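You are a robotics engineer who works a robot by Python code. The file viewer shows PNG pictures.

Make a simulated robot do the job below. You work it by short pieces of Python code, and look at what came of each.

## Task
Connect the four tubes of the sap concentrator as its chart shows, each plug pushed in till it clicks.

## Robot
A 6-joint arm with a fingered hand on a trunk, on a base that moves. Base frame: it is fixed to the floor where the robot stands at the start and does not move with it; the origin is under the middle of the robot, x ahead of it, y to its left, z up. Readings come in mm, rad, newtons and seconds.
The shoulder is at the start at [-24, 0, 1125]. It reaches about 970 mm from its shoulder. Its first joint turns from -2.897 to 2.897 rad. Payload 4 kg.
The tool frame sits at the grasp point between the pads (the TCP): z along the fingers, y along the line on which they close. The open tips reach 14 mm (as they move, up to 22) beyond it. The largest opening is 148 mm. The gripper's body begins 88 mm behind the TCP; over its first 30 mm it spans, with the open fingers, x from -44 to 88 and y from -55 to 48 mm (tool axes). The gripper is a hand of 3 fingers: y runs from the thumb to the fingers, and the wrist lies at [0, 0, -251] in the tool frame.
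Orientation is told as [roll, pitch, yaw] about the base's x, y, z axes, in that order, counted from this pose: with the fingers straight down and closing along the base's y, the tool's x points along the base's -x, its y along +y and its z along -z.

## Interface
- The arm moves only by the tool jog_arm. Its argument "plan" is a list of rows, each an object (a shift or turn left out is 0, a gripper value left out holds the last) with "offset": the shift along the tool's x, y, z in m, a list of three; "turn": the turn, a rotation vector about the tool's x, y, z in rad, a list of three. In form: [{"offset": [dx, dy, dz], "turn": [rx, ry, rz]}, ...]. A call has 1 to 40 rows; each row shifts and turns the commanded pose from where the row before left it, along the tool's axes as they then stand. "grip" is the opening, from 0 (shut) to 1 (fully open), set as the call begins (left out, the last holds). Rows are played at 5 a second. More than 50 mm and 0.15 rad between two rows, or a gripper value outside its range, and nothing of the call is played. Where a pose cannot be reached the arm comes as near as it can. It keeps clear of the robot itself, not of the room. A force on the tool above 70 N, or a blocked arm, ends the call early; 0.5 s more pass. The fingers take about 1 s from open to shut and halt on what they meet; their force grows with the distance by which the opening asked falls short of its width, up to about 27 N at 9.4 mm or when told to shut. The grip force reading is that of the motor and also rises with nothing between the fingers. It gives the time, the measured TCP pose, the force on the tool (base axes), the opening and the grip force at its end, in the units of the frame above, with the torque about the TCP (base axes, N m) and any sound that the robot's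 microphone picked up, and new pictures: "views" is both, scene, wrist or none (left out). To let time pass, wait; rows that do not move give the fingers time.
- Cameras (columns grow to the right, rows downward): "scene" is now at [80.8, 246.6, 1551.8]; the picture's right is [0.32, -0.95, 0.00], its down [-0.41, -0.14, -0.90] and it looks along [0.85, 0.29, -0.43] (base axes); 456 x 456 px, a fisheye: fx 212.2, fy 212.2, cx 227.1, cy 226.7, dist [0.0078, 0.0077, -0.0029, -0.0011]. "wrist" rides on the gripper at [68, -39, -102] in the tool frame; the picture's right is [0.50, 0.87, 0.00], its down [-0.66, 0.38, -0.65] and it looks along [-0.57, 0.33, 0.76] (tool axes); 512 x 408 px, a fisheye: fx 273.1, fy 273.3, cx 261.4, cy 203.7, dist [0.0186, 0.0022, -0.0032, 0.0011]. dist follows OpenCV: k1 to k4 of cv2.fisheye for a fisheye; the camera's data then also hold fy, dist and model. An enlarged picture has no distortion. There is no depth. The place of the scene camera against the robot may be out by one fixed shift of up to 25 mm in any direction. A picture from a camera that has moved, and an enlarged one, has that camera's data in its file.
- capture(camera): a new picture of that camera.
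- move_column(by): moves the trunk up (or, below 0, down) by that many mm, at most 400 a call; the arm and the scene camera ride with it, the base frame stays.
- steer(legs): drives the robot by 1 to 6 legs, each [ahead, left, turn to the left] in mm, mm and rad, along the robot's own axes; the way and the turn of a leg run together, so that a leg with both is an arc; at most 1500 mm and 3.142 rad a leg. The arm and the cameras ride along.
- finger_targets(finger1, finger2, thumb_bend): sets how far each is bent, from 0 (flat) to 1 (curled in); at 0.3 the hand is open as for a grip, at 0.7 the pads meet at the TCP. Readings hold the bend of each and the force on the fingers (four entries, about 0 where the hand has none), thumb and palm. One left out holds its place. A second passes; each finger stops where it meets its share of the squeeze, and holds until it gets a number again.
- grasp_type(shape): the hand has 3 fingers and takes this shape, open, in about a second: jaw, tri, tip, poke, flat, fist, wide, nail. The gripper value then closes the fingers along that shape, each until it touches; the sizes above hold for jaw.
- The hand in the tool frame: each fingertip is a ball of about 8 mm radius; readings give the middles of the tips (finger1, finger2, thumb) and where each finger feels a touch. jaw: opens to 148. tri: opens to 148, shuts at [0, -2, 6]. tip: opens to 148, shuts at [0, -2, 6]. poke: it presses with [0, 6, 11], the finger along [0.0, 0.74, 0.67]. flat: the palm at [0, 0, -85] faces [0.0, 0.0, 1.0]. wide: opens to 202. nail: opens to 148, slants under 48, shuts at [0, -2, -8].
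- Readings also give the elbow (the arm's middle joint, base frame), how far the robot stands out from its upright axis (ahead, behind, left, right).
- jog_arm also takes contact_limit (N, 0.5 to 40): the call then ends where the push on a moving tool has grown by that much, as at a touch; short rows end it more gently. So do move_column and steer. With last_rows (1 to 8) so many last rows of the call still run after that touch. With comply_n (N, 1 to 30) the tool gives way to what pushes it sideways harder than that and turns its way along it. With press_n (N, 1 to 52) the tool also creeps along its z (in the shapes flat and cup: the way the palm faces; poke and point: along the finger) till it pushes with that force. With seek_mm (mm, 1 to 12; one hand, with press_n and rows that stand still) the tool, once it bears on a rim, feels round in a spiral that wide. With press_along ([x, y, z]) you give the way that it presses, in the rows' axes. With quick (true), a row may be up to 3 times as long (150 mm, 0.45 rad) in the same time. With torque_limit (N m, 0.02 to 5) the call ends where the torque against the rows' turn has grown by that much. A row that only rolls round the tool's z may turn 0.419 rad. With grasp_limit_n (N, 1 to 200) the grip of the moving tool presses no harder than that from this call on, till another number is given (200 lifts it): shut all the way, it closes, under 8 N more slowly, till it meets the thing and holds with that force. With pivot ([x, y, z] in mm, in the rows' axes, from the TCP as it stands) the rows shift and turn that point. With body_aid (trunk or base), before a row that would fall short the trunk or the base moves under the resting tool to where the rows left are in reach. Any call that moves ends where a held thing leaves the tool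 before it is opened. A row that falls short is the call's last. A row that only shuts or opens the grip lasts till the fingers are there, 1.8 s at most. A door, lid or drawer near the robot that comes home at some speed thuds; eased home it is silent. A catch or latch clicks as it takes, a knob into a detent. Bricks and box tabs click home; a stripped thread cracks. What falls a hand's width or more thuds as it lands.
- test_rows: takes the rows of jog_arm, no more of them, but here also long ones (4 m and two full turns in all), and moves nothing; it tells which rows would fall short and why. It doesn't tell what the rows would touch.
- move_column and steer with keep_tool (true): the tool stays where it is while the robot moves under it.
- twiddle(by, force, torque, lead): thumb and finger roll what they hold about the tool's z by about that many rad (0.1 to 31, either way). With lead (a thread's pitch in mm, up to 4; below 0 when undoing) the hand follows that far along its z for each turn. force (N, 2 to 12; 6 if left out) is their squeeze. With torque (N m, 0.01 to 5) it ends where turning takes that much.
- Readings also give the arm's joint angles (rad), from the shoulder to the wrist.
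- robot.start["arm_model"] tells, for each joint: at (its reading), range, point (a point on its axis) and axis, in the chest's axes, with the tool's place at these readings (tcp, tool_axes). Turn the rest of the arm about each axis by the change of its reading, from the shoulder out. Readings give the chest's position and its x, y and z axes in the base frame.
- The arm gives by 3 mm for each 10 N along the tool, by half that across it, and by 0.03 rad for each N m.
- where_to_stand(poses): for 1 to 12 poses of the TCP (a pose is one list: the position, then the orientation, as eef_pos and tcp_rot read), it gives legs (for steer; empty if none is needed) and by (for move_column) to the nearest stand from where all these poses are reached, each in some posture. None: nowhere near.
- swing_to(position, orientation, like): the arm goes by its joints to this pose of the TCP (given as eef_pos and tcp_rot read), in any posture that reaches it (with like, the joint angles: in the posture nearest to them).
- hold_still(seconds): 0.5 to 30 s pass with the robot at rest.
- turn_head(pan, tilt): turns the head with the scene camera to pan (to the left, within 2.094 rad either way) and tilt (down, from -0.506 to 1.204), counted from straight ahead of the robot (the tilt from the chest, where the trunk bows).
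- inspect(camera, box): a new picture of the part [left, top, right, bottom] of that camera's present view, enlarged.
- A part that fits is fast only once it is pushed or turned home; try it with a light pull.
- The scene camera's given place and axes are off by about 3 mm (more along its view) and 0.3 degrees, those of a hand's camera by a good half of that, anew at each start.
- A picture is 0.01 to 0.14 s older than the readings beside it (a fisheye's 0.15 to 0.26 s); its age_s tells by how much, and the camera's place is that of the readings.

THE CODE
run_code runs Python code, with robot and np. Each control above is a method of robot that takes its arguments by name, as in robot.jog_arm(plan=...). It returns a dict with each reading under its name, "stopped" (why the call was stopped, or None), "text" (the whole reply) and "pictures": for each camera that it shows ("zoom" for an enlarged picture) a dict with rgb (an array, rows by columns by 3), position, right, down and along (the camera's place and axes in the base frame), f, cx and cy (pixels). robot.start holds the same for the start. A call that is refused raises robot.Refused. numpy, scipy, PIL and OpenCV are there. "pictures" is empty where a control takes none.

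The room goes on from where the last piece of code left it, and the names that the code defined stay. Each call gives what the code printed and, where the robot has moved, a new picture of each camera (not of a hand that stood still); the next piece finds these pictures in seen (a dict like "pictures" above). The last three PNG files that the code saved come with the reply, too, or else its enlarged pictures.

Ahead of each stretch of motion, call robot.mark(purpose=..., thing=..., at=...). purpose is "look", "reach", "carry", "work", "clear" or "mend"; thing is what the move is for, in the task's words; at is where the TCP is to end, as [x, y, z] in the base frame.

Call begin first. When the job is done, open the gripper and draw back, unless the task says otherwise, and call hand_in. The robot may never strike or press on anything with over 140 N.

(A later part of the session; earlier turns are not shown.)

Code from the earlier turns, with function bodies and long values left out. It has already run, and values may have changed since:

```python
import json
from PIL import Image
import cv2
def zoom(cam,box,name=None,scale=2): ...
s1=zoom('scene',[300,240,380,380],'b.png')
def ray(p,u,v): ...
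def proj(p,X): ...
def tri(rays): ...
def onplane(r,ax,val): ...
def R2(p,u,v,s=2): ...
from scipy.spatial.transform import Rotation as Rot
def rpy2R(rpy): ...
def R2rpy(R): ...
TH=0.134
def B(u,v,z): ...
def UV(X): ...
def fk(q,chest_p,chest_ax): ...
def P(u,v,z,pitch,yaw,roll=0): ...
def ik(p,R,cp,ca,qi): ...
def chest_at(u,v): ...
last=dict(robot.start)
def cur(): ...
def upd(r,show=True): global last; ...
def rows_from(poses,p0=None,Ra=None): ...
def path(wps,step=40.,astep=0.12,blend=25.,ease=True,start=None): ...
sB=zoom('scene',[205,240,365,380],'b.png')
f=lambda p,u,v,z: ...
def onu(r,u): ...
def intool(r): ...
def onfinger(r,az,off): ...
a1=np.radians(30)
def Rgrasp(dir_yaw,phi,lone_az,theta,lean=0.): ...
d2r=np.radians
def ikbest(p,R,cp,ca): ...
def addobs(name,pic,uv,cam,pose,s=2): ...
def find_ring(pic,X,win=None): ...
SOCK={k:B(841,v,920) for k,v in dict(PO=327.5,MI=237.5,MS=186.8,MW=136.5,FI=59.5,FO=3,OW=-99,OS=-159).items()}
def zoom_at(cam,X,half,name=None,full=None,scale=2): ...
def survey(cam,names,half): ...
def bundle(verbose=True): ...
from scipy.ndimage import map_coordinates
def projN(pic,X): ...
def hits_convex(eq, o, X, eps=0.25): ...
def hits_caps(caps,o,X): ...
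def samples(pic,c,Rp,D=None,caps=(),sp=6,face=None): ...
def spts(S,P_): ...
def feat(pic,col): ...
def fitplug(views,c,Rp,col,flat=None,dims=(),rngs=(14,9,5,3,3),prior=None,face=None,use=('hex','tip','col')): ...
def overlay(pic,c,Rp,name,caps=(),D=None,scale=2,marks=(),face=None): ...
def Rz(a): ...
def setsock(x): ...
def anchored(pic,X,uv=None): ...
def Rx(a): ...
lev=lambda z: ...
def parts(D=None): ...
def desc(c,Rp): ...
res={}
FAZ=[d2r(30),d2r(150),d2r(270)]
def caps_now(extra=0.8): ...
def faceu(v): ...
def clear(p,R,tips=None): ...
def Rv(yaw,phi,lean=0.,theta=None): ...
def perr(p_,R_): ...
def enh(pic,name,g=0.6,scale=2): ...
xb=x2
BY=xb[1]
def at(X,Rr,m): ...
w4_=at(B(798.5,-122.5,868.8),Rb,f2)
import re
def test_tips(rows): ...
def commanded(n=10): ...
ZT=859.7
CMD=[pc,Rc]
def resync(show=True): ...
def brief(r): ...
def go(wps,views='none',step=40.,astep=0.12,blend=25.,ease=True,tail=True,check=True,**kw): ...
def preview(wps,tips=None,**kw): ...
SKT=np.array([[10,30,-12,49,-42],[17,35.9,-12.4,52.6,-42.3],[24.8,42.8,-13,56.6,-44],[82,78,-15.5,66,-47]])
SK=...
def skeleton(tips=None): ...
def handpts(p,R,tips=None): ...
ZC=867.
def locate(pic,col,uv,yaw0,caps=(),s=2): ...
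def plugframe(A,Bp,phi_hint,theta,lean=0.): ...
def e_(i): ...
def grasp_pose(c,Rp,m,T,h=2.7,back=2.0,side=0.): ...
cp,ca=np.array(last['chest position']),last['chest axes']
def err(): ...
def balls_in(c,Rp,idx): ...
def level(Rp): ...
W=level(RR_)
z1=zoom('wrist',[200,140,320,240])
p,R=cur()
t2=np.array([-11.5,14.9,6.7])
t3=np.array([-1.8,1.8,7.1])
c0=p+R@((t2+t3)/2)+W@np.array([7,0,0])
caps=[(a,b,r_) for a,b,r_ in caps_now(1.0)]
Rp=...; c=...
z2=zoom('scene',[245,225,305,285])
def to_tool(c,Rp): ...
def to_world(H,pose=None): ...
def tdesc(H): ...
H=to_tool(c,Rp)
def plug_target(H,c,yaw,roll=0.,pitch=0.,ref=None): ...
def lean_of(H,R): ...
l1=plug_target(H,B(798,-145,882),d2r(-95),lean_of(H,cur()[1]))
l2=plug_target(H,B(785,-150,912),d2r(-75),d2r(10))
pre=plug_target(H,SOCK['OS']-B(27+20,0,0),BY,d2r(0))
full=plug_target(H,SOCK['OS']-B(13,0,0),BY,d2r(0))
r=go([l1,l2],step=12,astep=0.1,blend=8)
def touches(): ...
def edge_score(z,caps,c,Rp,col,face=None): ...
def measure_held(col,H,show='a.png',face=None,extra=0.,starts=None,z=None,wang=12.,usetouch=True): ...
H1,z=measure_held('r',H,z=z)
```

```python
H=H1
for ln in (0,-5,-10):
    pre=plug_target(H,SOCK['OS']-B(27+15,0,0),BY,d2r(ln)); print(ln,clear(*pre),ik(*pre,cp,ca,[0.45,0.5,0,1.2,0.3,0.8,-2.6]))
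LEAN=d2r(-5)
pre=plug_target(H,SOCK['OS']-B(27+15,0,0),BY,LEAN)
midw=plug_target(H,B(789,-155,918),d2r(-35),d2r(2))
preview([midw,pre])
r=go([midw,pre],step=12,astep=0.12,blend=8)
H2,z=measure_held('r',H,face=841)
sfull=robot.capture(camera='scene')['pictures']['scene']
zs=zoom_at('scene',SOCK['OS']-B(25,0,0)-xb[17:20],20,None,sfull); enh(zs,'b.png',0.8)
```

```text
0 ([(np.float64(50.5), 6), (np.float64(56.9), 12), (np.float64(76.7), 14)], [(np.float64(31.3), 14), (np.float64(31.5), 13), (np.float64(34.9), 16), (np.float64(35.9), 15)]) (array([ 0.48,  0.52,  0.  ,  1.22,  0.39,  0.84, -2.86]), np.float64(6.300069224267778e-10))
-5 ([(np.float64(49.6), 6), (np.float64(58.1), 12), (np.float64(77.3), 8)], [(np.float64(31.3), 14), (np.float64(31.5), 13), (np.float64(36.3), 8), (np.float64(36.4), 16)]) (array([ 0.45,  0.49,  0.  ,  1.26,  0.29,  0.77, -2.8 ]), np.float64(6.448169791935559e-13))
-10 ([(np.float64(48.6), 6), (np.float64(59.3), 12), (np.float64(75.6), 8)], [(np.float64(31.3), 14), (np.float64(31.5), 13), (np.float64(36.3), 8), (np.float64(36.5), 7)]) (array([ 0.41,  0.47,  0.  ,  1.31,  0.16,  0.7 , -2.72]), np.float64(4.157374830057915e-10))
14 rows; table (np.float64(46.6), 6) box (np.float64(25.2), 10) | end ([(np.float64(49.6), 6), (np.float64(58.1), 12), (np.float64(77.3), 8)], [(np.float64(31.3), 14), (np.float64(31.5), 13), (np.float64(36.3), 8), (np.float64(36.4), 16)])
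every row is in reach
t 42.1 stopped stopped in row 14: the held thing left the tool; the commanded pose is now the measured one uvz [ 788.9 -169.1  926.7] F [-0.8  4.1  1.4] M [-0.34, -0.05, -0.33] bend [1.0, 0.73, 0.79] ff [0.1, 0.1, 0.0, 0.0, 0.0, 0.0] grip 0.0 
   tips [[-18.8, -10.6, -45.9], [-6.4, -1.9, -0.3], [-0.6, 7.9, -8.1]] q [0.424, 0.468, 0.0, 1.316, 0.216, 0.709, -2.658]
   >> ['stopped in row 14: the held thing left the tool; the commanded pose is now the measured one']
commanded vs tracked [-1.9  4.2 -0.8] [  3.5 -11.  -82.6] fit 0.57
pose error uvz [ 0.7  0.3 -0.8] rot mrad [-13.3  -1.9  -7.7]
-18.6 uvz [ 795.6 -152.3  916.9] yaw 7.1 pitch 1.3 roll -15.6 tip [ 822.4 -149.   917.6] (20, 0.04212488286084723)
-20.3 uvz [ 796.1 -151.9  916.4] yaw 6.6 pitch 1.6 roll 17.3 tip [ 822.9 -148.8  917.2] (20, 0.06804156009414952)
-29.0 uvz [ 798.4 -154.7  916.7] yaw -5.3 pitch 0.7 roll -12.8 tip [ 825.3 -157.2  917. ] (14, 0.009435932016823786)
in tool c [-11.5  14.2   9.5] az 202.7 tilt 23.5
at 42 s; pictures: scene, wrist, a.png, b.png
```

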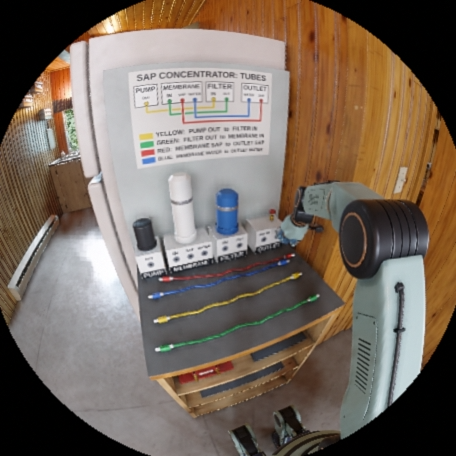

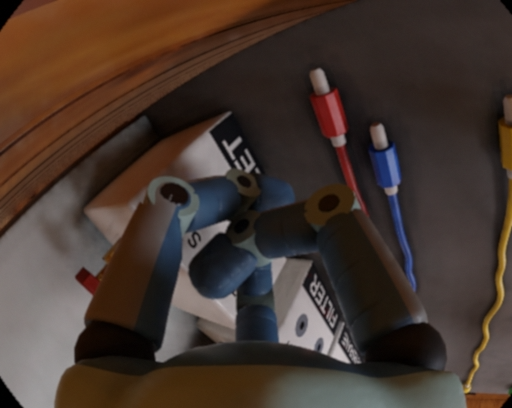

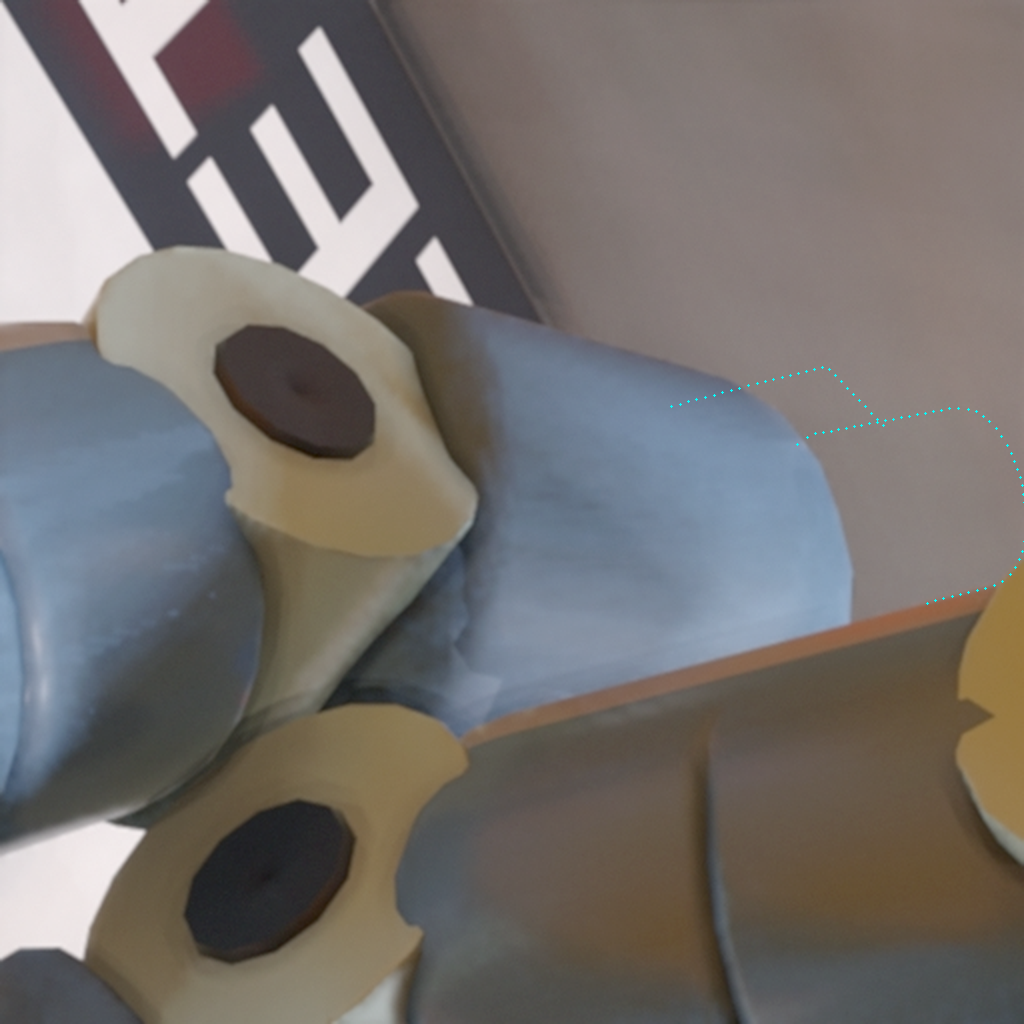

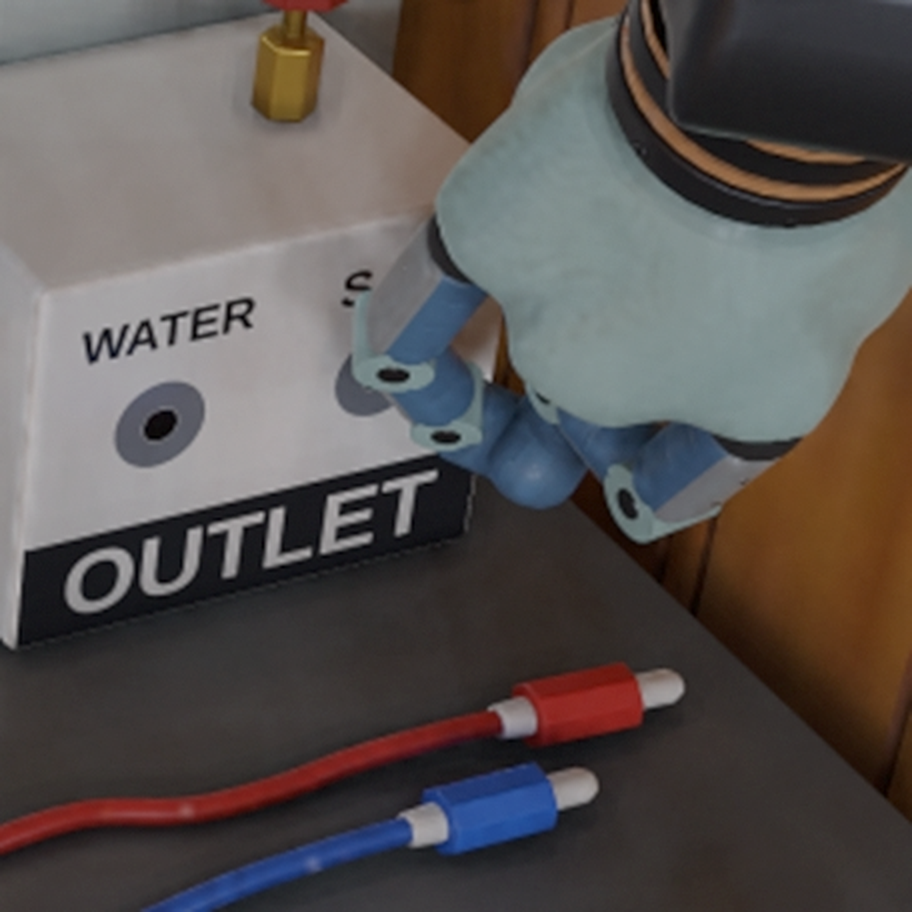

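```python
import os
print(sorted(os.listdir('.'))[-30:])
wf=robot.capture(camera='wrist')['pictures']['wrist']
z1=zoom('wrist',[290,55,420,205])
cR,RR_=locate(z1,'r',tuple((proj(z1,onplane(ray(wf,328,113),2,ZC))+.5)*2),-90,caps_now())
cbR,RbR=locate(z1,'b',tuple((proj(z1,onplane(ray(wf,385,165),2,ZC))+.5)*2),-92,caps_now())
zs=zoom('scene',[140,230,330,370],'a.png')
def topview(pic,name,z=863,off=np.zeros(3),rot=None,sc=1.4):
    us=np.arange(880,440,-1/sc); vs=np.arange(430,-280,-1/sc); Ug,Vg=np.meshgrid(us,vs,indexing='ij')
    X=np.stack([Ug*np.cos(TH)-Vg*np.sin(TH),Ug*np.sin(TH)+Vg*np.cos(TH),np.full_like(Ug,z)],-1).reshape(-1,3)
    uv=projN(pic,X).reshape(Ug.shape+(2,)).astype(np.float32)
    im=cv2.remap(pic['rgb'],uv[...,0],uv[...,1],cv2.INTER_CUBIC)
    for u in range(500,880,50): cv2.line(im,(0,int((880-u)*sc)),(12,int((880-u)*sc)),(255,255,255),1); cv2.putText(im,str(u),(14,int((880-u)*sc)+4),0,0.4,(255,255,255))
    for v in range(-250,430,50): cv2.line(im,(int((430-v)*sc),im.shape[0]-12),(int((430-v)*sc),im.shape[0]),(255,255,255),1); cv2.putText(im,str(v),(int((430-v)*sc)-12,im.shape[0]-16),0,0.4,(255,255,255))
    Image.fromarray(im).save(name); return im
def fixscene(pic,x=None):
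    x=xb if x is None else x; C=np.array([pic['right'],pic['down'],pic['along']]).T; Q=Rot.from_rotvec(C@x[20:23]).as_matrix(); p2=dict(pic)
    for k in('right','down','along'): p2[k]=Q@pic[k]
    p2['position']=pic['position']+x[17:20]; return p2
topview(fixscene(zs),'b.png');
r=upd(robot.hold_still(seconds=0.5),False); brief(r)
```

```text
['.link', '.mark', '.new', '.shown', 'a.png', 'b.png', 'c.png', 'now.json', 'pics', 'printed.txt']
r uvz [ 769.  -174.5  868.3] yaw -93.6 pitch 0.0 roll 0.0 (119, 0.15753096930573326)
b uvz [ 745.1 -134.9  868.3] yaw -90.8 pitch 0.0 roll 0.0 (111, 0.2762836479202383)
t 42.6 stopped None uvz [ 788.8 -169.   926.8] F [0.3 3.1 0. ] M [-0.3, -0.1, -0.28] bend [1.0, 0.73, 0.79] ff [0.0, 0.1, 0.1, 0.0, 0.0, 0.0] grip 0.0 
   tips [[-18.8, -10.6, -45.9], [-6.4, -1.9, -0.3], [0.6, 7.7, -8.3]] q [0.424, 0.468, 0.0, 1.316, 0.218, 0.709, -2.66]
   >> ['mean force: [-0.94, 2.99, -0.28]']
at 43 s; pictures: scene, wrist, a.png, b.png
```

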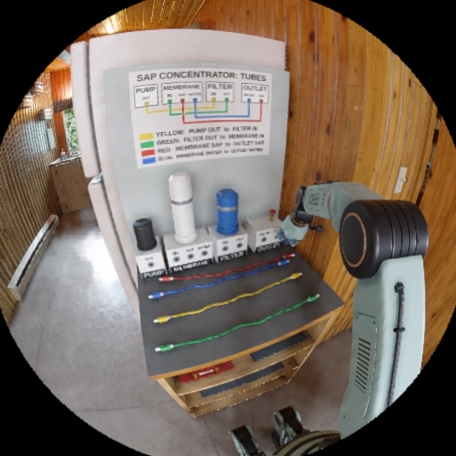

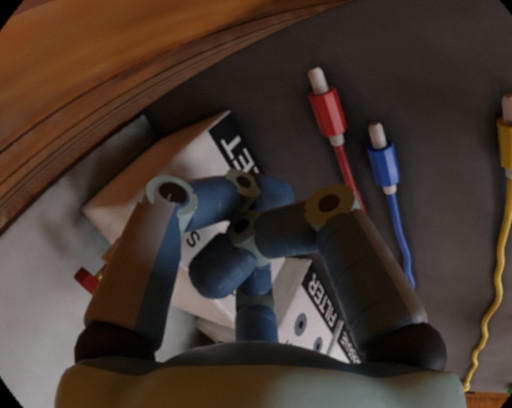

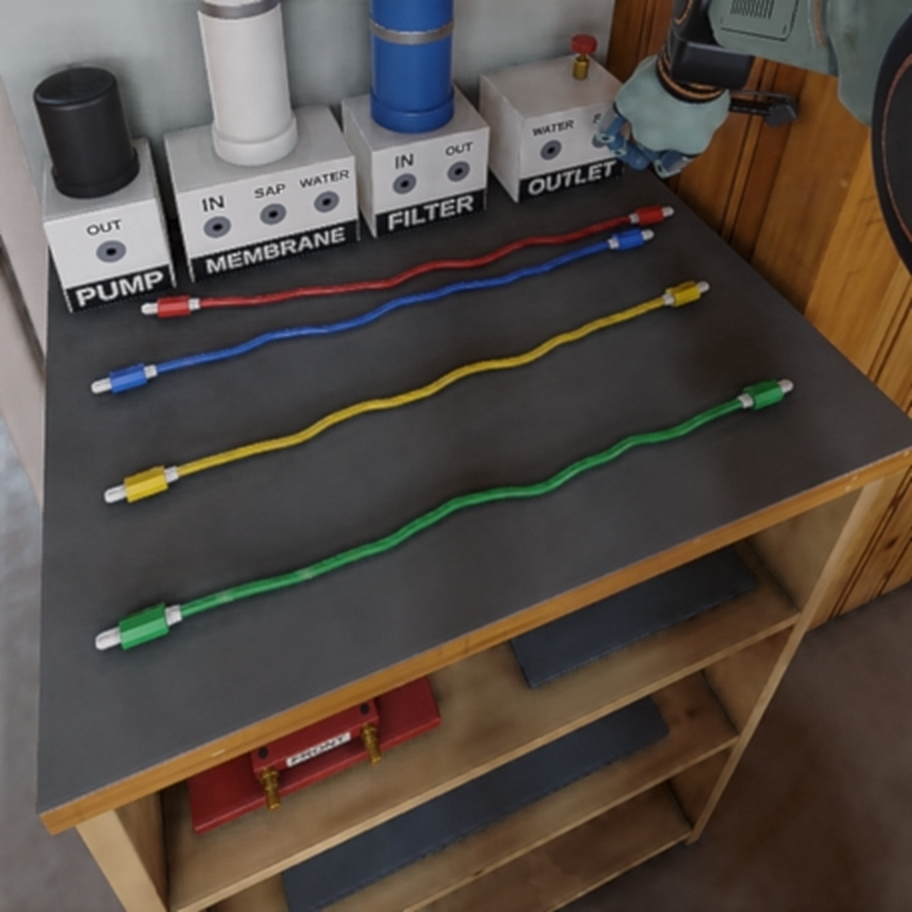

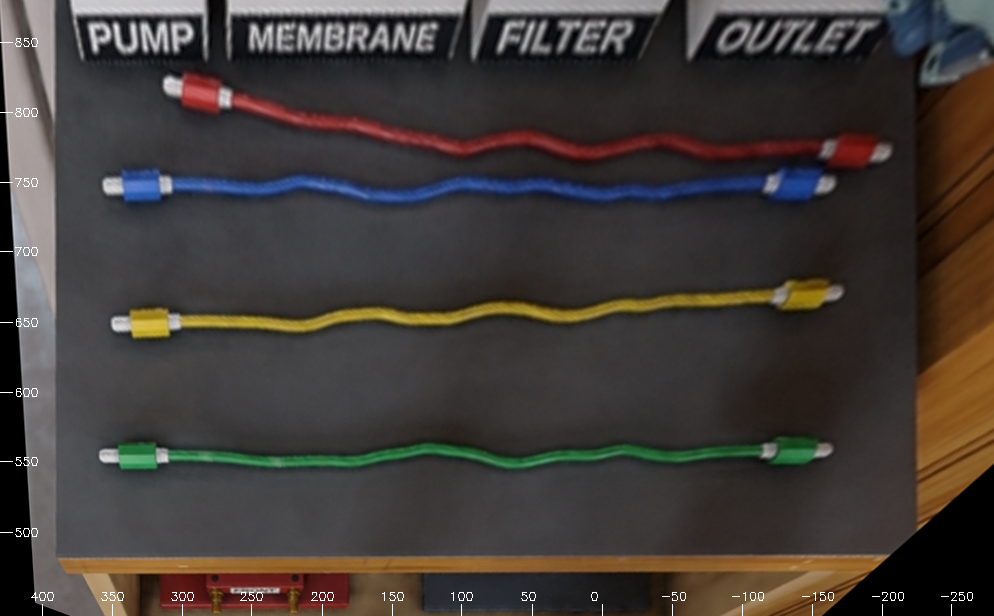

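```python
p,R=cur()
print('camera housing',[UV(p+R@np.array(x)) for x in ([68,-39,-102],[88,-55,-118],[84,-48,-123])])
F=np.array([-0.94,2.99,-0.28]); M=np.array([-0.32,-0.08,-0.30]); r0=np.cross(F,M)/(F@F)*1000
print('line of action',[ (UV(p+r0+t_*F/np.linalg.norm(F)),R.T@(r0+t_*F/np.linalg.norm(F))) for t_ in(-110,-80,-50)])
zw=zoom('scene',[255,160,345,300],'a.png')
s1f=fixscene(s1); zsf=fixscene(zs)
print(UV(tri([R2(s1f,617,65),R2(zsf,692,110)])[0]),tri([R2(s1f,617,65),R2(zsf,692,110)])[1])
print(UV(tri([R2(s1f,655,148),R2(zsf,708,185)])[0]),tri([R2(s1f,655,148),R2(zsf,708,185)])[1])
print(os.listdir('pics')[-10:])
Image.fromarray(robot.capture(camera='scene')['pictures']['scene']['rgb']).resize((1368,1368),Image.LANCZOS).save('b.png')
```

```text
camera housing [array([ 708.87, -226.12, 1009.86]), array([ 693.56, -248.38, 1023.35]), array([ 691.3 , -239.79, 1026.67])]
line of action [(array([ 712.78, -283.82, 1040.81]), array([  87.24,  -98.84, -120.75])), (array([ 707.71, -254.37, 1038.14]), array([  75.78,  -71.33, -124.22])), (array([ 702.64, -224.93, 1035.47]), array([  64.32,  -43.83, -127.68]))]
[ 211.88  244.82 1463.71] [np.float64(75.03172553846248), np.float64(75.03172553846247)]
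[ 153.39  297.43 1512.34] [np.float64(73.76277141620913), np.float64(73.76277141620913)]
['035_scene.png', '001_scene.json', '068_zoom.json', '099_wrist.json', '125_zoom.json', '185_wrist.png', '086_zoom.png', '012_scene.json', '031_zoom.png', '123_zoom.png']
at 43 s; pictures: a.png, b.png
```

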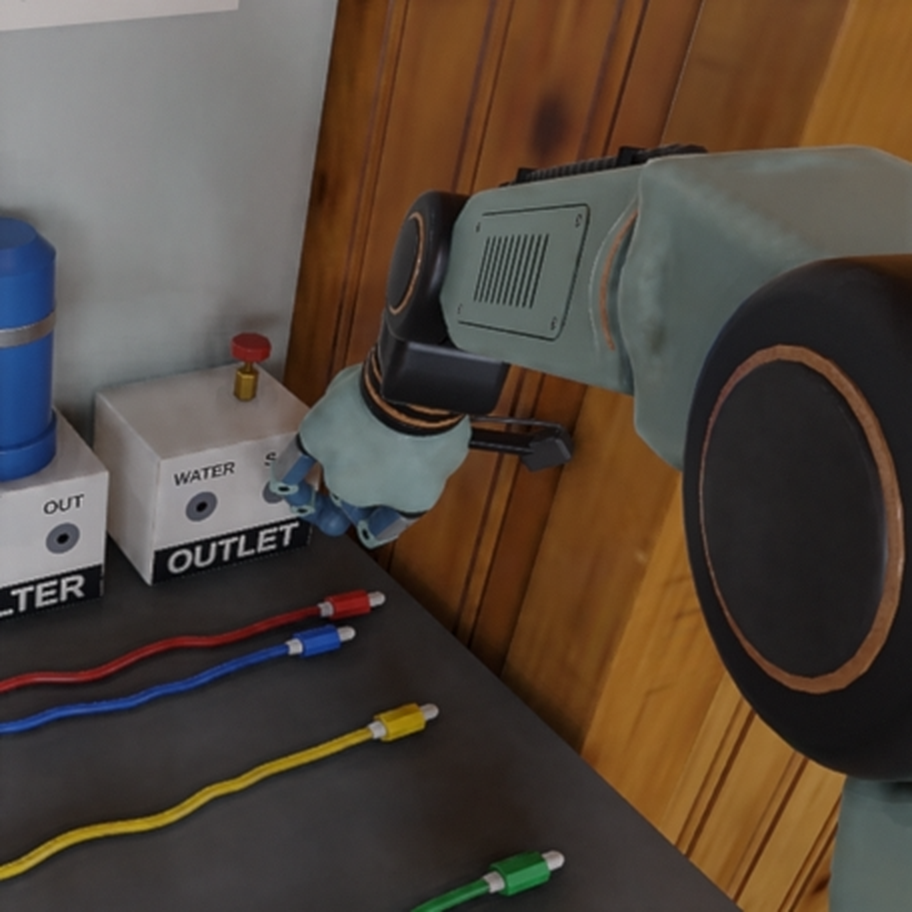

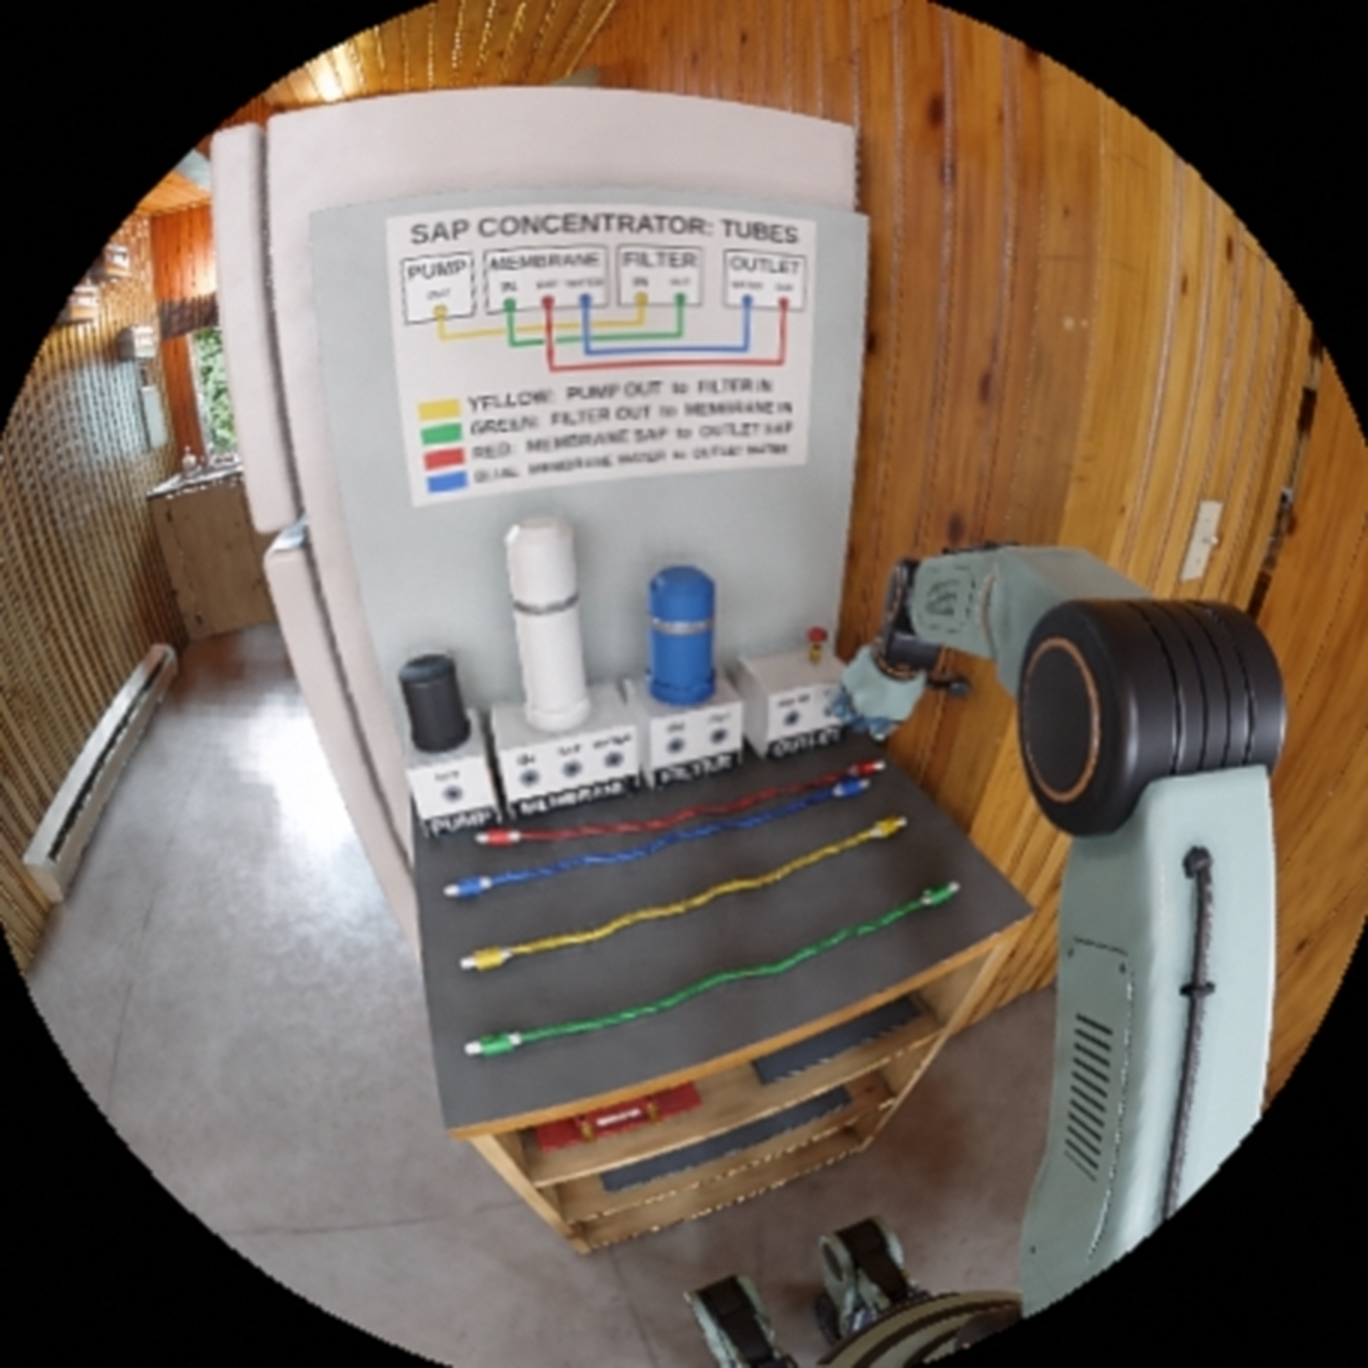

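```python
zwf=fixscene(zw); sBf=fixscene(sB)
print(UV(tri([R2(s1f,617,65),R2(zwf,549,122),R2(sBf,885,95)])[0]),tri([R2(s1f,617,65),R2(zwf,549,122),R2(sBf,885,95)])[1])
print('wall corner',UV(tri([R2(s1f,556,535),R2(zwf,582,752)])[0]))
VW=-250.
def clear(p,R,tips=None):
    H=handpts(p,R,tips); tb=[(x[2]-r_-ZT,i) for i,(x,r_) in enumerate(H)]
    bx=[(max(faceu(x[1])-x[0],0)-r_ if x[2]<964 else min(np.hypot(max(faceu(x[1])-x[0],0),x[2]-964),faceu(x[1])+13-x[0] if x[1]>-15 else 99)-r_,i) for i,(x,r_) in enumerate(H)]
    wl=[(x[1]-r_-VW,i) for i,(x,r_) in enumerate(H)]
    f_=lambda L,n:[(round(float(a),1),i) for a,i in sorted(L)[:n]]
    return f_(tb,3),f_(bx,3),f_(wl,1)
def preview(wps,tips=None,**kw):
    pp=path(wps,start=tuple(CMD),**kw); cl=[clear(*x,tips) for x in pp]
    print(len(pp),'rows; table',min(c[0][0] for c in cl),'box',min(c[1][0] for c in cl),'wall',[c[2][0][0] for c in cl[:3]],min(c[2][0] for c in cl),'| end',cl[-1])
    print(robot.test_rows(plan=rows_from(pp,*CMD))['text'].split('\n')[0])
print('now',clear(*cur()),'at the drag',clear(*w4_))
cy,Ry=res['yR'][0].copy(),res['yR'][1]; cy[2]=ZC
RJ=Rgrasp(d2r(-88),d2r(180),d2r(270),d2r(32))
hov=(cy+B(8,22,45),RJ)
w_a=(CMD[0]+B(-12,28,0),Rz(d2r(-12))@CMD[1])
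w_b=(B(705,-112,925),Rgrasp(d2r(-62),d2r(180),d2r(270),d2r(30)))
opent=[e_(i)*34+[0,0,13] for i in range(3)]
preview([w_a,w_b,hov],opent)
```

```text
[ 763.09 -241.7  1185.96] [np.float64(2.7773799138286663), np.float64(2.067493552266886), np.float64(0.9877119238103388)]
wall corner [ 625.95 -247.92  840.32]
now ([(60.6, 6), (62.1, 12), (74.6, 8)], [(37.9, 6), (39.7, 8), (39.9, 7)], [(-4.2, 51)]) at the drag ([(3.3, 6), (6.9, 12), (20.2, 14)], [(30.0, 16), (31.0, 15), (37.1, 6)], [(-14.2, 51)])
19 rows; table (15.9, 0) box (24.8, 6) wall [8.4, 34.9, 52.4] (8.4, 51) | end ([(15.9, 0), (31.3, 12), (37.9, 2)], [(49.0, 53), (88.0, 5), (88.0, 11)], [(90.5, 6)])
every row is in reach
at 43 s; pictures: scene, wrist
```

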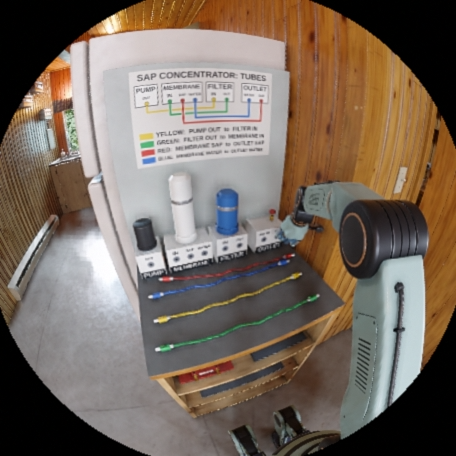

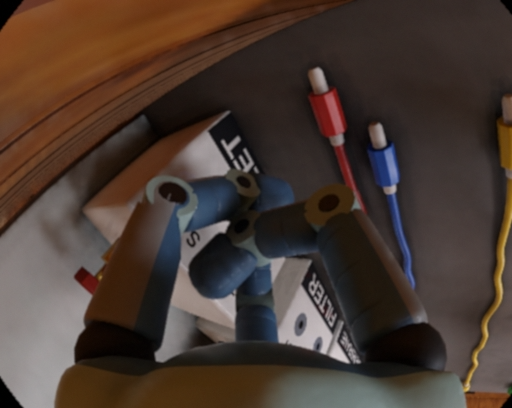

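```python
robot.mark(purpose='reach',thing='yellow tube, right plug',at=[float(x) for x in cy+B(10,8,5)])
r=go([w_a,w_b],step=22,astep=0.13,tail=False,grip=0.3)
r=go([hov],step=14,astep=0.1,grip=0.04)
z1=zoom('wrist',[80,90,440,330]); enh(z1,'a.png',0.8)
```

```text
t 45.8 stopped None uvz [ 704.4 -112.   924.7] F [ 0.4 -0.5  0. ] M [0.02, -0.04, 0.01] bend [0.58, 0.58, 0.58] ff [0.0, 0.1, 0.0, 0.0, 0.0, 0.1] grip 0.0 
   tips [[25.6, 14.2, 6.1], [-26.3, 14.5, 6.3], [0.2, -29.7, 6.5]] q [0.188, 0.281, 0.0, 1.639, -0.545, 0.759, -0.318]
pose error uvz [-0.6 -0.  -0.3] rot mrad [0.5 0.3 3.1]
t 47.7 stopped None uvz [ 677.9 -118.7  911.5] F [ 0.1 -0.6  0.3] M [0.0, -0.01, -0.01] bend [0.71, 0.7, 0.68] ff [0.0, 0.0, 0.0, 0.1, 0.1, 0.1] grip 0.0 
   tips [[7.1, 4.1, 3.1], [-7.9, 4.3, 4.1], [0.5, -8.9, 5.1]] q [0.145, 0.36, 0.0, 1.559, -0.628, 1.011, 0.169]
pose error uvz [ 0.   0.5 -0.5] rot mrad [-2.4 -2.6 -5.5]
at 48 s; pictures: scene, wrist, a.png
```

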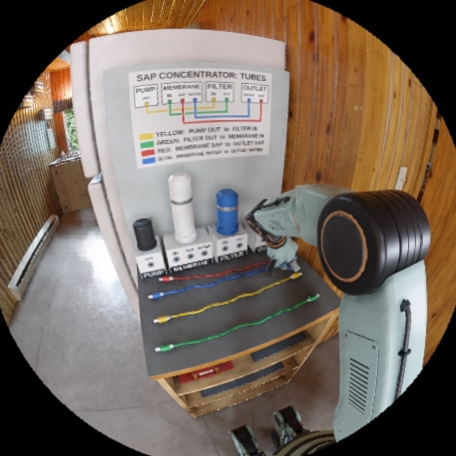

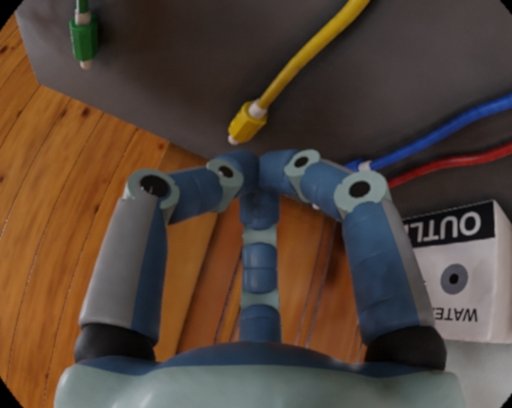

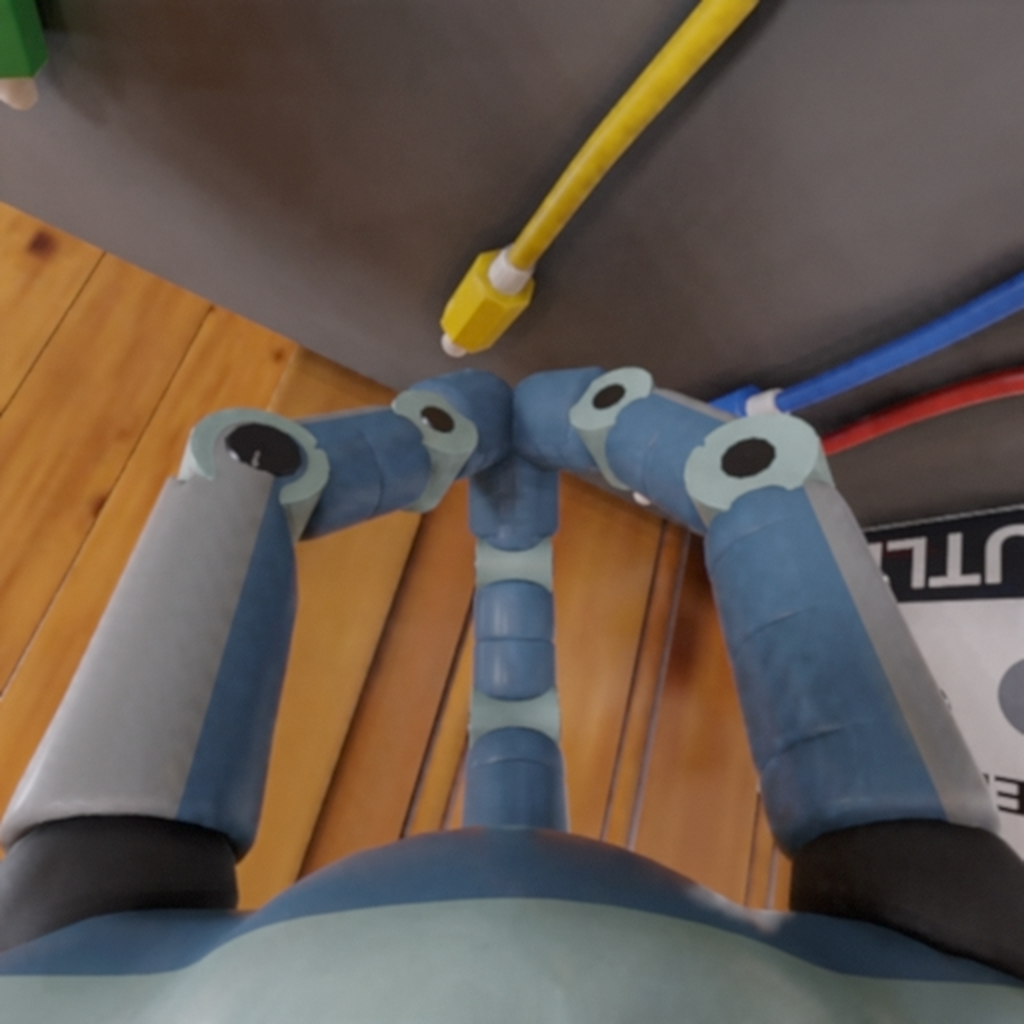

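```python
r=upd(robot.finger_targets(thumb_bend=0.52),False); brief(r)
z1=zoom('wrist',[80,90,440,330]); enh(z1,'a.png',0.8)
wf=robot.capture(camera='wrist')['pictures']['wrist']
zy=zoom_at('wrist',cy,36,None,wf)
cy,Ry=locate(zy,'y',tuple((proj(zy,cy)+.5)*2),-88); overlay(zy,cy,Ry,'b.png');
```

```text
t 48.6 stopped None uvz [ 678.  -119.3  911.7] F [-0.4 -0.1  0.3] M [0.03, 0.01, 0.0] bend [0.69, 0.68, 0.52] ff [0.0, 0.0, 0.0, 0.0, 0.1, 0.0] grip 0.1 
   tips [[8.7, 6.5, 6.1], [-8.9, 5.5, 5.9], [0.3, -41.0, 5.6]] q [0.147, 0.36, 0.0, 1.557, -0.627, 1.011, 0.168]
   >> ['mean force: [-0.02, -0.17, 0.13]']
y uvz [ 668.1 -142.1  867.3] yaw -87.4 pitch 0.0 roll 0.0 (191, 0.26216138657462645)
at 49 s; pictures: scene, wrist, a.png, b.png
```

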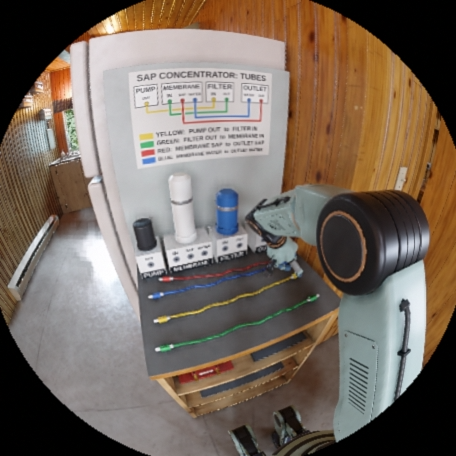

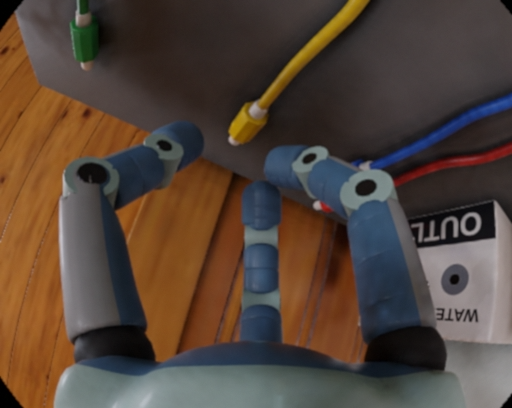

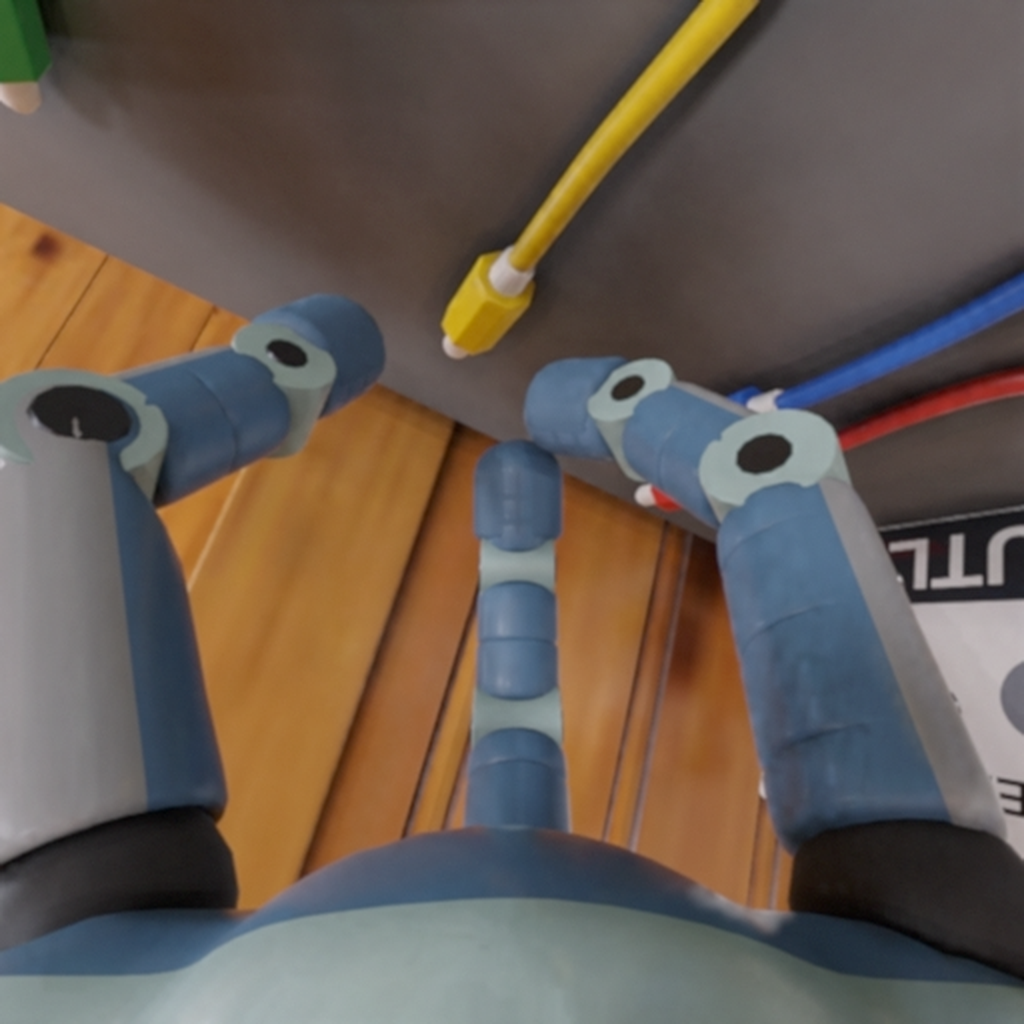

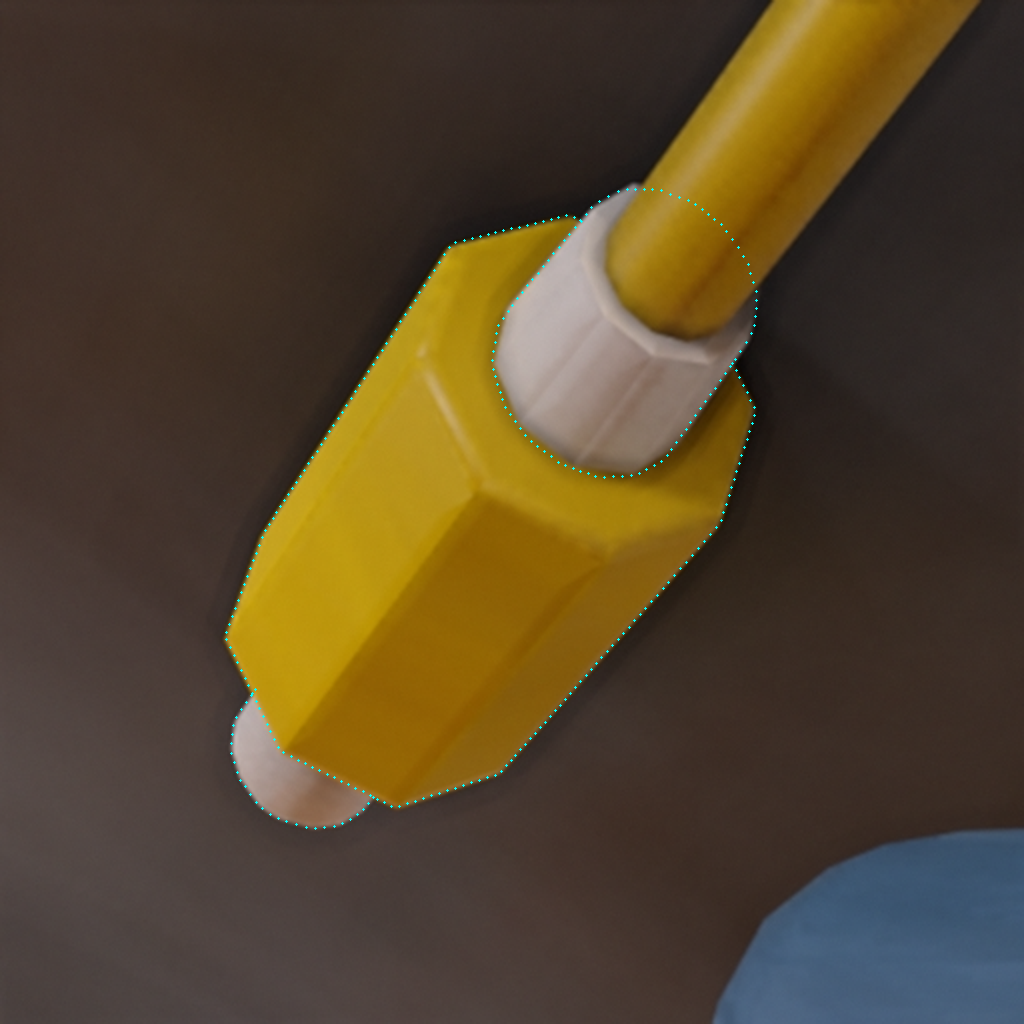

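```python
p,R=cur()
for nm,(u,v),off,az in [('th dist',(287,352),9,at_:=d2r(270)),('th mid',(81,413),11,at_),('f1 dist',(628,388),9,a1),('f1 mid',(764,453),10,a1)]:
    print(nm,np.round(onfinger(R2(z1,u,v),az,off),1))
L1,L2,L3=47.,33.5,24.3
def skeleton(tips=None):
    out=[]
    for i,(az,tp) in enumerate(zip(FAZ,tips if tips is not None else last['fingertips'])):
        e=np.array([np.cos(az),np.sin(az),0]); n=np.array([-e[1],e[0],0]); tp=np.array(tp,float); r_=tp@e; lat=tp@n
        T_=SKT if (i==2 and tp[2]<1 and r_>0) else (SKN if tp[2]>2 else SK)
        k=[np.interp(r_,T_[:,0],T_[:,j]) for j in range(1,5)]
        dj=e*k[0]+[0,0,k[1]]+n*lat*0.8; mj=e*k[2]+[0,0,k[3]]+n*lat*0.5; bj=e*37+[0,0,-88]
        tp=tp+2*(tp-dj)/np.linalg.norm(tp-dj)
        out+=[(tp,dj,8.8),(dj,mj,9.5),(mj,bj,11.)]
    return out
```

```text
th dist [ 45.9 -15.8]
th mid [ 60.5 -46.7]
f1 dist [ 28.3 -12.2]
f1 mid [ 43.  -41.4]
at 49 s; pictures: none, as the robot has not moved
```

```python
SKN=np.array([[0,20,-10,37,-41],[10.8,28.3,-12.2,43,-41.4],[25,35,-15.5,52.8,-43.5],[41,46,-15.8,60,-46],[82,78,-15.5,66,-47]])
RB=7.0
def skeleton(tips=None):
    out=[]
    for i,(az,tp) in enumerate(zip(FAZ,tips if tips is not None else last['fingertips'])):
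        e=np.array([np.cos(az),np.sin(az),0]); n=np.array([-e[1],e[0],0]); tp=np.array(tp,float); r_=tp@e; lat=tp@n
        T_=SKT if (i==2 and tp[2]<1 and r_>0) else (SKN if tp[2]>2 else SK)
        k=[np.interp(r_,T_[:,0],T_[:,j]) for j in range(1,5)]
        dj=e*k[0]+[0,0,k[1]]+n*lat*0.8; mj=e*k[2]+[0,0,k[3]]+n*lat*0.5; bj=e*37+[0,0,-88]
        tp=tp+3*(tp-dj)/np.linalg.norm(tp-dj)
        out+=[(tp,dj,8.5),(dj,mj,9.),(mj,bj,10.5)]
    return out
def handpts(p,R,tips=None):
    P_=[]
    for j,(a,b,r_) in enumerate(skeleton(tips)): P_+=[(a,7.3 if j%3==0 else r_-0.5),(b,r_)]
    for z in(-85,-136): P_+=[(np.array([48*np.cos(a),48*np.sin(a),z]),0.) for a in np.arange(16)*np.pi/8]
    P_+=[(np.array([72,-41,-107.]),15),(np.array([82,-47,-120.]),16),(np.array([0,0,-251.]),55),(np.array([0,0,-190.]),50)]
    return [(UV(p+R@a),r_) for a,r_ in P_]
def yaw_of(Rp): return np.arctan2(Rp[1,0],Rp[0,0])-TH
def gposeJ(c,Rp,side,theta=d2r(28),skew=d2r(8),lean=d2r(7),xm=-10.,hR=1.3,gap=2.5,tips=None):
    """side=-1: right plug (pair on the plug's left), +1: left plug (pair on its right)"""
    phi=np.pi+skew if side<0 else -skew
    Rt=Rgrasp(yaw_of(Rp),phi,phi+(np.pi/2 if side<0 else -np.pi/2),theta,-lean); W=level(Rp)
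    sk=skeleton(tips); b=[W.T@Rt@sk[3*i][0] for i in range(3)]; iR=0 if side<0 else 1
    off=np.array([xm-(b[0][0]+b[1][0])/2,-side*(12.8+gap)-(b[0][1]+b[1][1])/2,hR-b[iR][2]])
    return (c+W@off,Rt),[np.round(x+off,1) for x in b]
g,b=gposeJ(cy,Ry,-1); print(b,clear(*g))
tc_=[last['fingertips'][0],last['fingertips'][1],[0,-26,6]]
print(gposeJ(cy,Ry,-1,tips=tc_)[1])
Hn=(g[1].T@(cy+level(Ry)@[0,2.5,0]-g[0]),g[1].T@level(Ry)); print(tdesc(Hn))
for k in('OS','FI'):
    full=plug_target(Hn,SOCK[k]-B(13,0,0),BY,0); print(clear(*full,tc_),ik(*full,cp,ca,[0.3,0.5,0,1.2,0.3,0.8,-2.]))
```

```text
[array([-16.1,  15.3,   1.3]), array([-3.9, 15.3,  8.1]), array([ -4.6, -29.6,   1.7])] ([(1.6, 0), (1.9, 12), (8.4, 6)], [(49.0, 53), (88.5, 11), (99.0, 23)], [(100.1, 7)])
[array([-16.1,  15.3,   1.3]), array([-3.9, 15.3,  8.1]), array([ -6.2, -14.1,   2.5])]
in tool c [-5.5 -9.2 15.6] az 188.0 tilt 28.0
([(50.8, 0), (55.6, 12), (57.6, 6)], [(4.1, 7), (4.1, 8), (9.6, 6)], [(24.6, 51)]) (array([ 0.43,  0.54,  0.  ,  1.2 ,  0.39,  0.8 , -2.33]), np.float64(8.676233750501956e-13))
([(50.8, 0), (55.6, 12), (57.6, 6)], [(4.1, 7), (4.1, 8), (9.6, 6)], [(242.9, 51)]) (array([ 0.04,  0.38,  0.  ,  1.44,  0.05,  0.63, -1.78]), np.float64(7.36327557707616e-12))
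at 49 s; pictures: none, as the robot has not moved
```

```python
robot.mark(purpose='reach',thing='yellow tube, right plug',at=[float(x) for x in g[0]])
r=go([(g[0]+[0,0,16],g[1]),(g[0]+[0,0,0.7],g[1])],step=9,astep=0.06,blend=6)
print(balls_in(cy,level(Ry),(0,1,2)))
wf=robot.capture(camera='wrist')['pictures']['wrist']
zy=zoom_at('wrist',cy,46,None,wf)
c,Rp,D,q=fitplug([(zy,caps_now(1.))],cy,Ry,'y',flat='z',rngs=(20,14,9,5,3,3)); print(desc(c,Rp),q,balls_in(c,level(Rp),(0,1,2)))
overlay(zy,c,Rp,'a.png',caps=caps_now(1.));
```

```text
t 50.1 stopped None uvz [ 676.3 -130.3  878.2] F [-0.4  0.8 -0.8] M [0.01, -0.02, -0.01] bend [0.69, 0.68, 0.52] ff [0.0, 0.0, 0.1, 0.0, 0.1, 0.1] grip 0.0 
   tips [[8.7, 6.5, 6.1], [-8.9, 5.5, 5.9], [0.3, -41.0, 5.6]] q [0.206, 0.34, 0.0, 1.684, -0.599, 0.775, 0.058]
pose error uvz [-0.7 -1.9 -1.3] rot mrad [-0.8  4.9 -6. ]
[array([-14.2,  14.4,   0.7]), array([-1.9, 14.5,  7.5]), array([ -3. , -30.5,   1.3])]
uvz [ 668.3 -140.9  864.8] yaw -87.5 pitch 0.0 roll 0.0 (162, 0.24059292414698255) [array([-13. ,  14.1,   3.2]), array([-0.8, 14.2, 10. ]), array([ -1.7, -30.7,   3.8])]
at 50 s; pictures: scene, wrist, a.png
```

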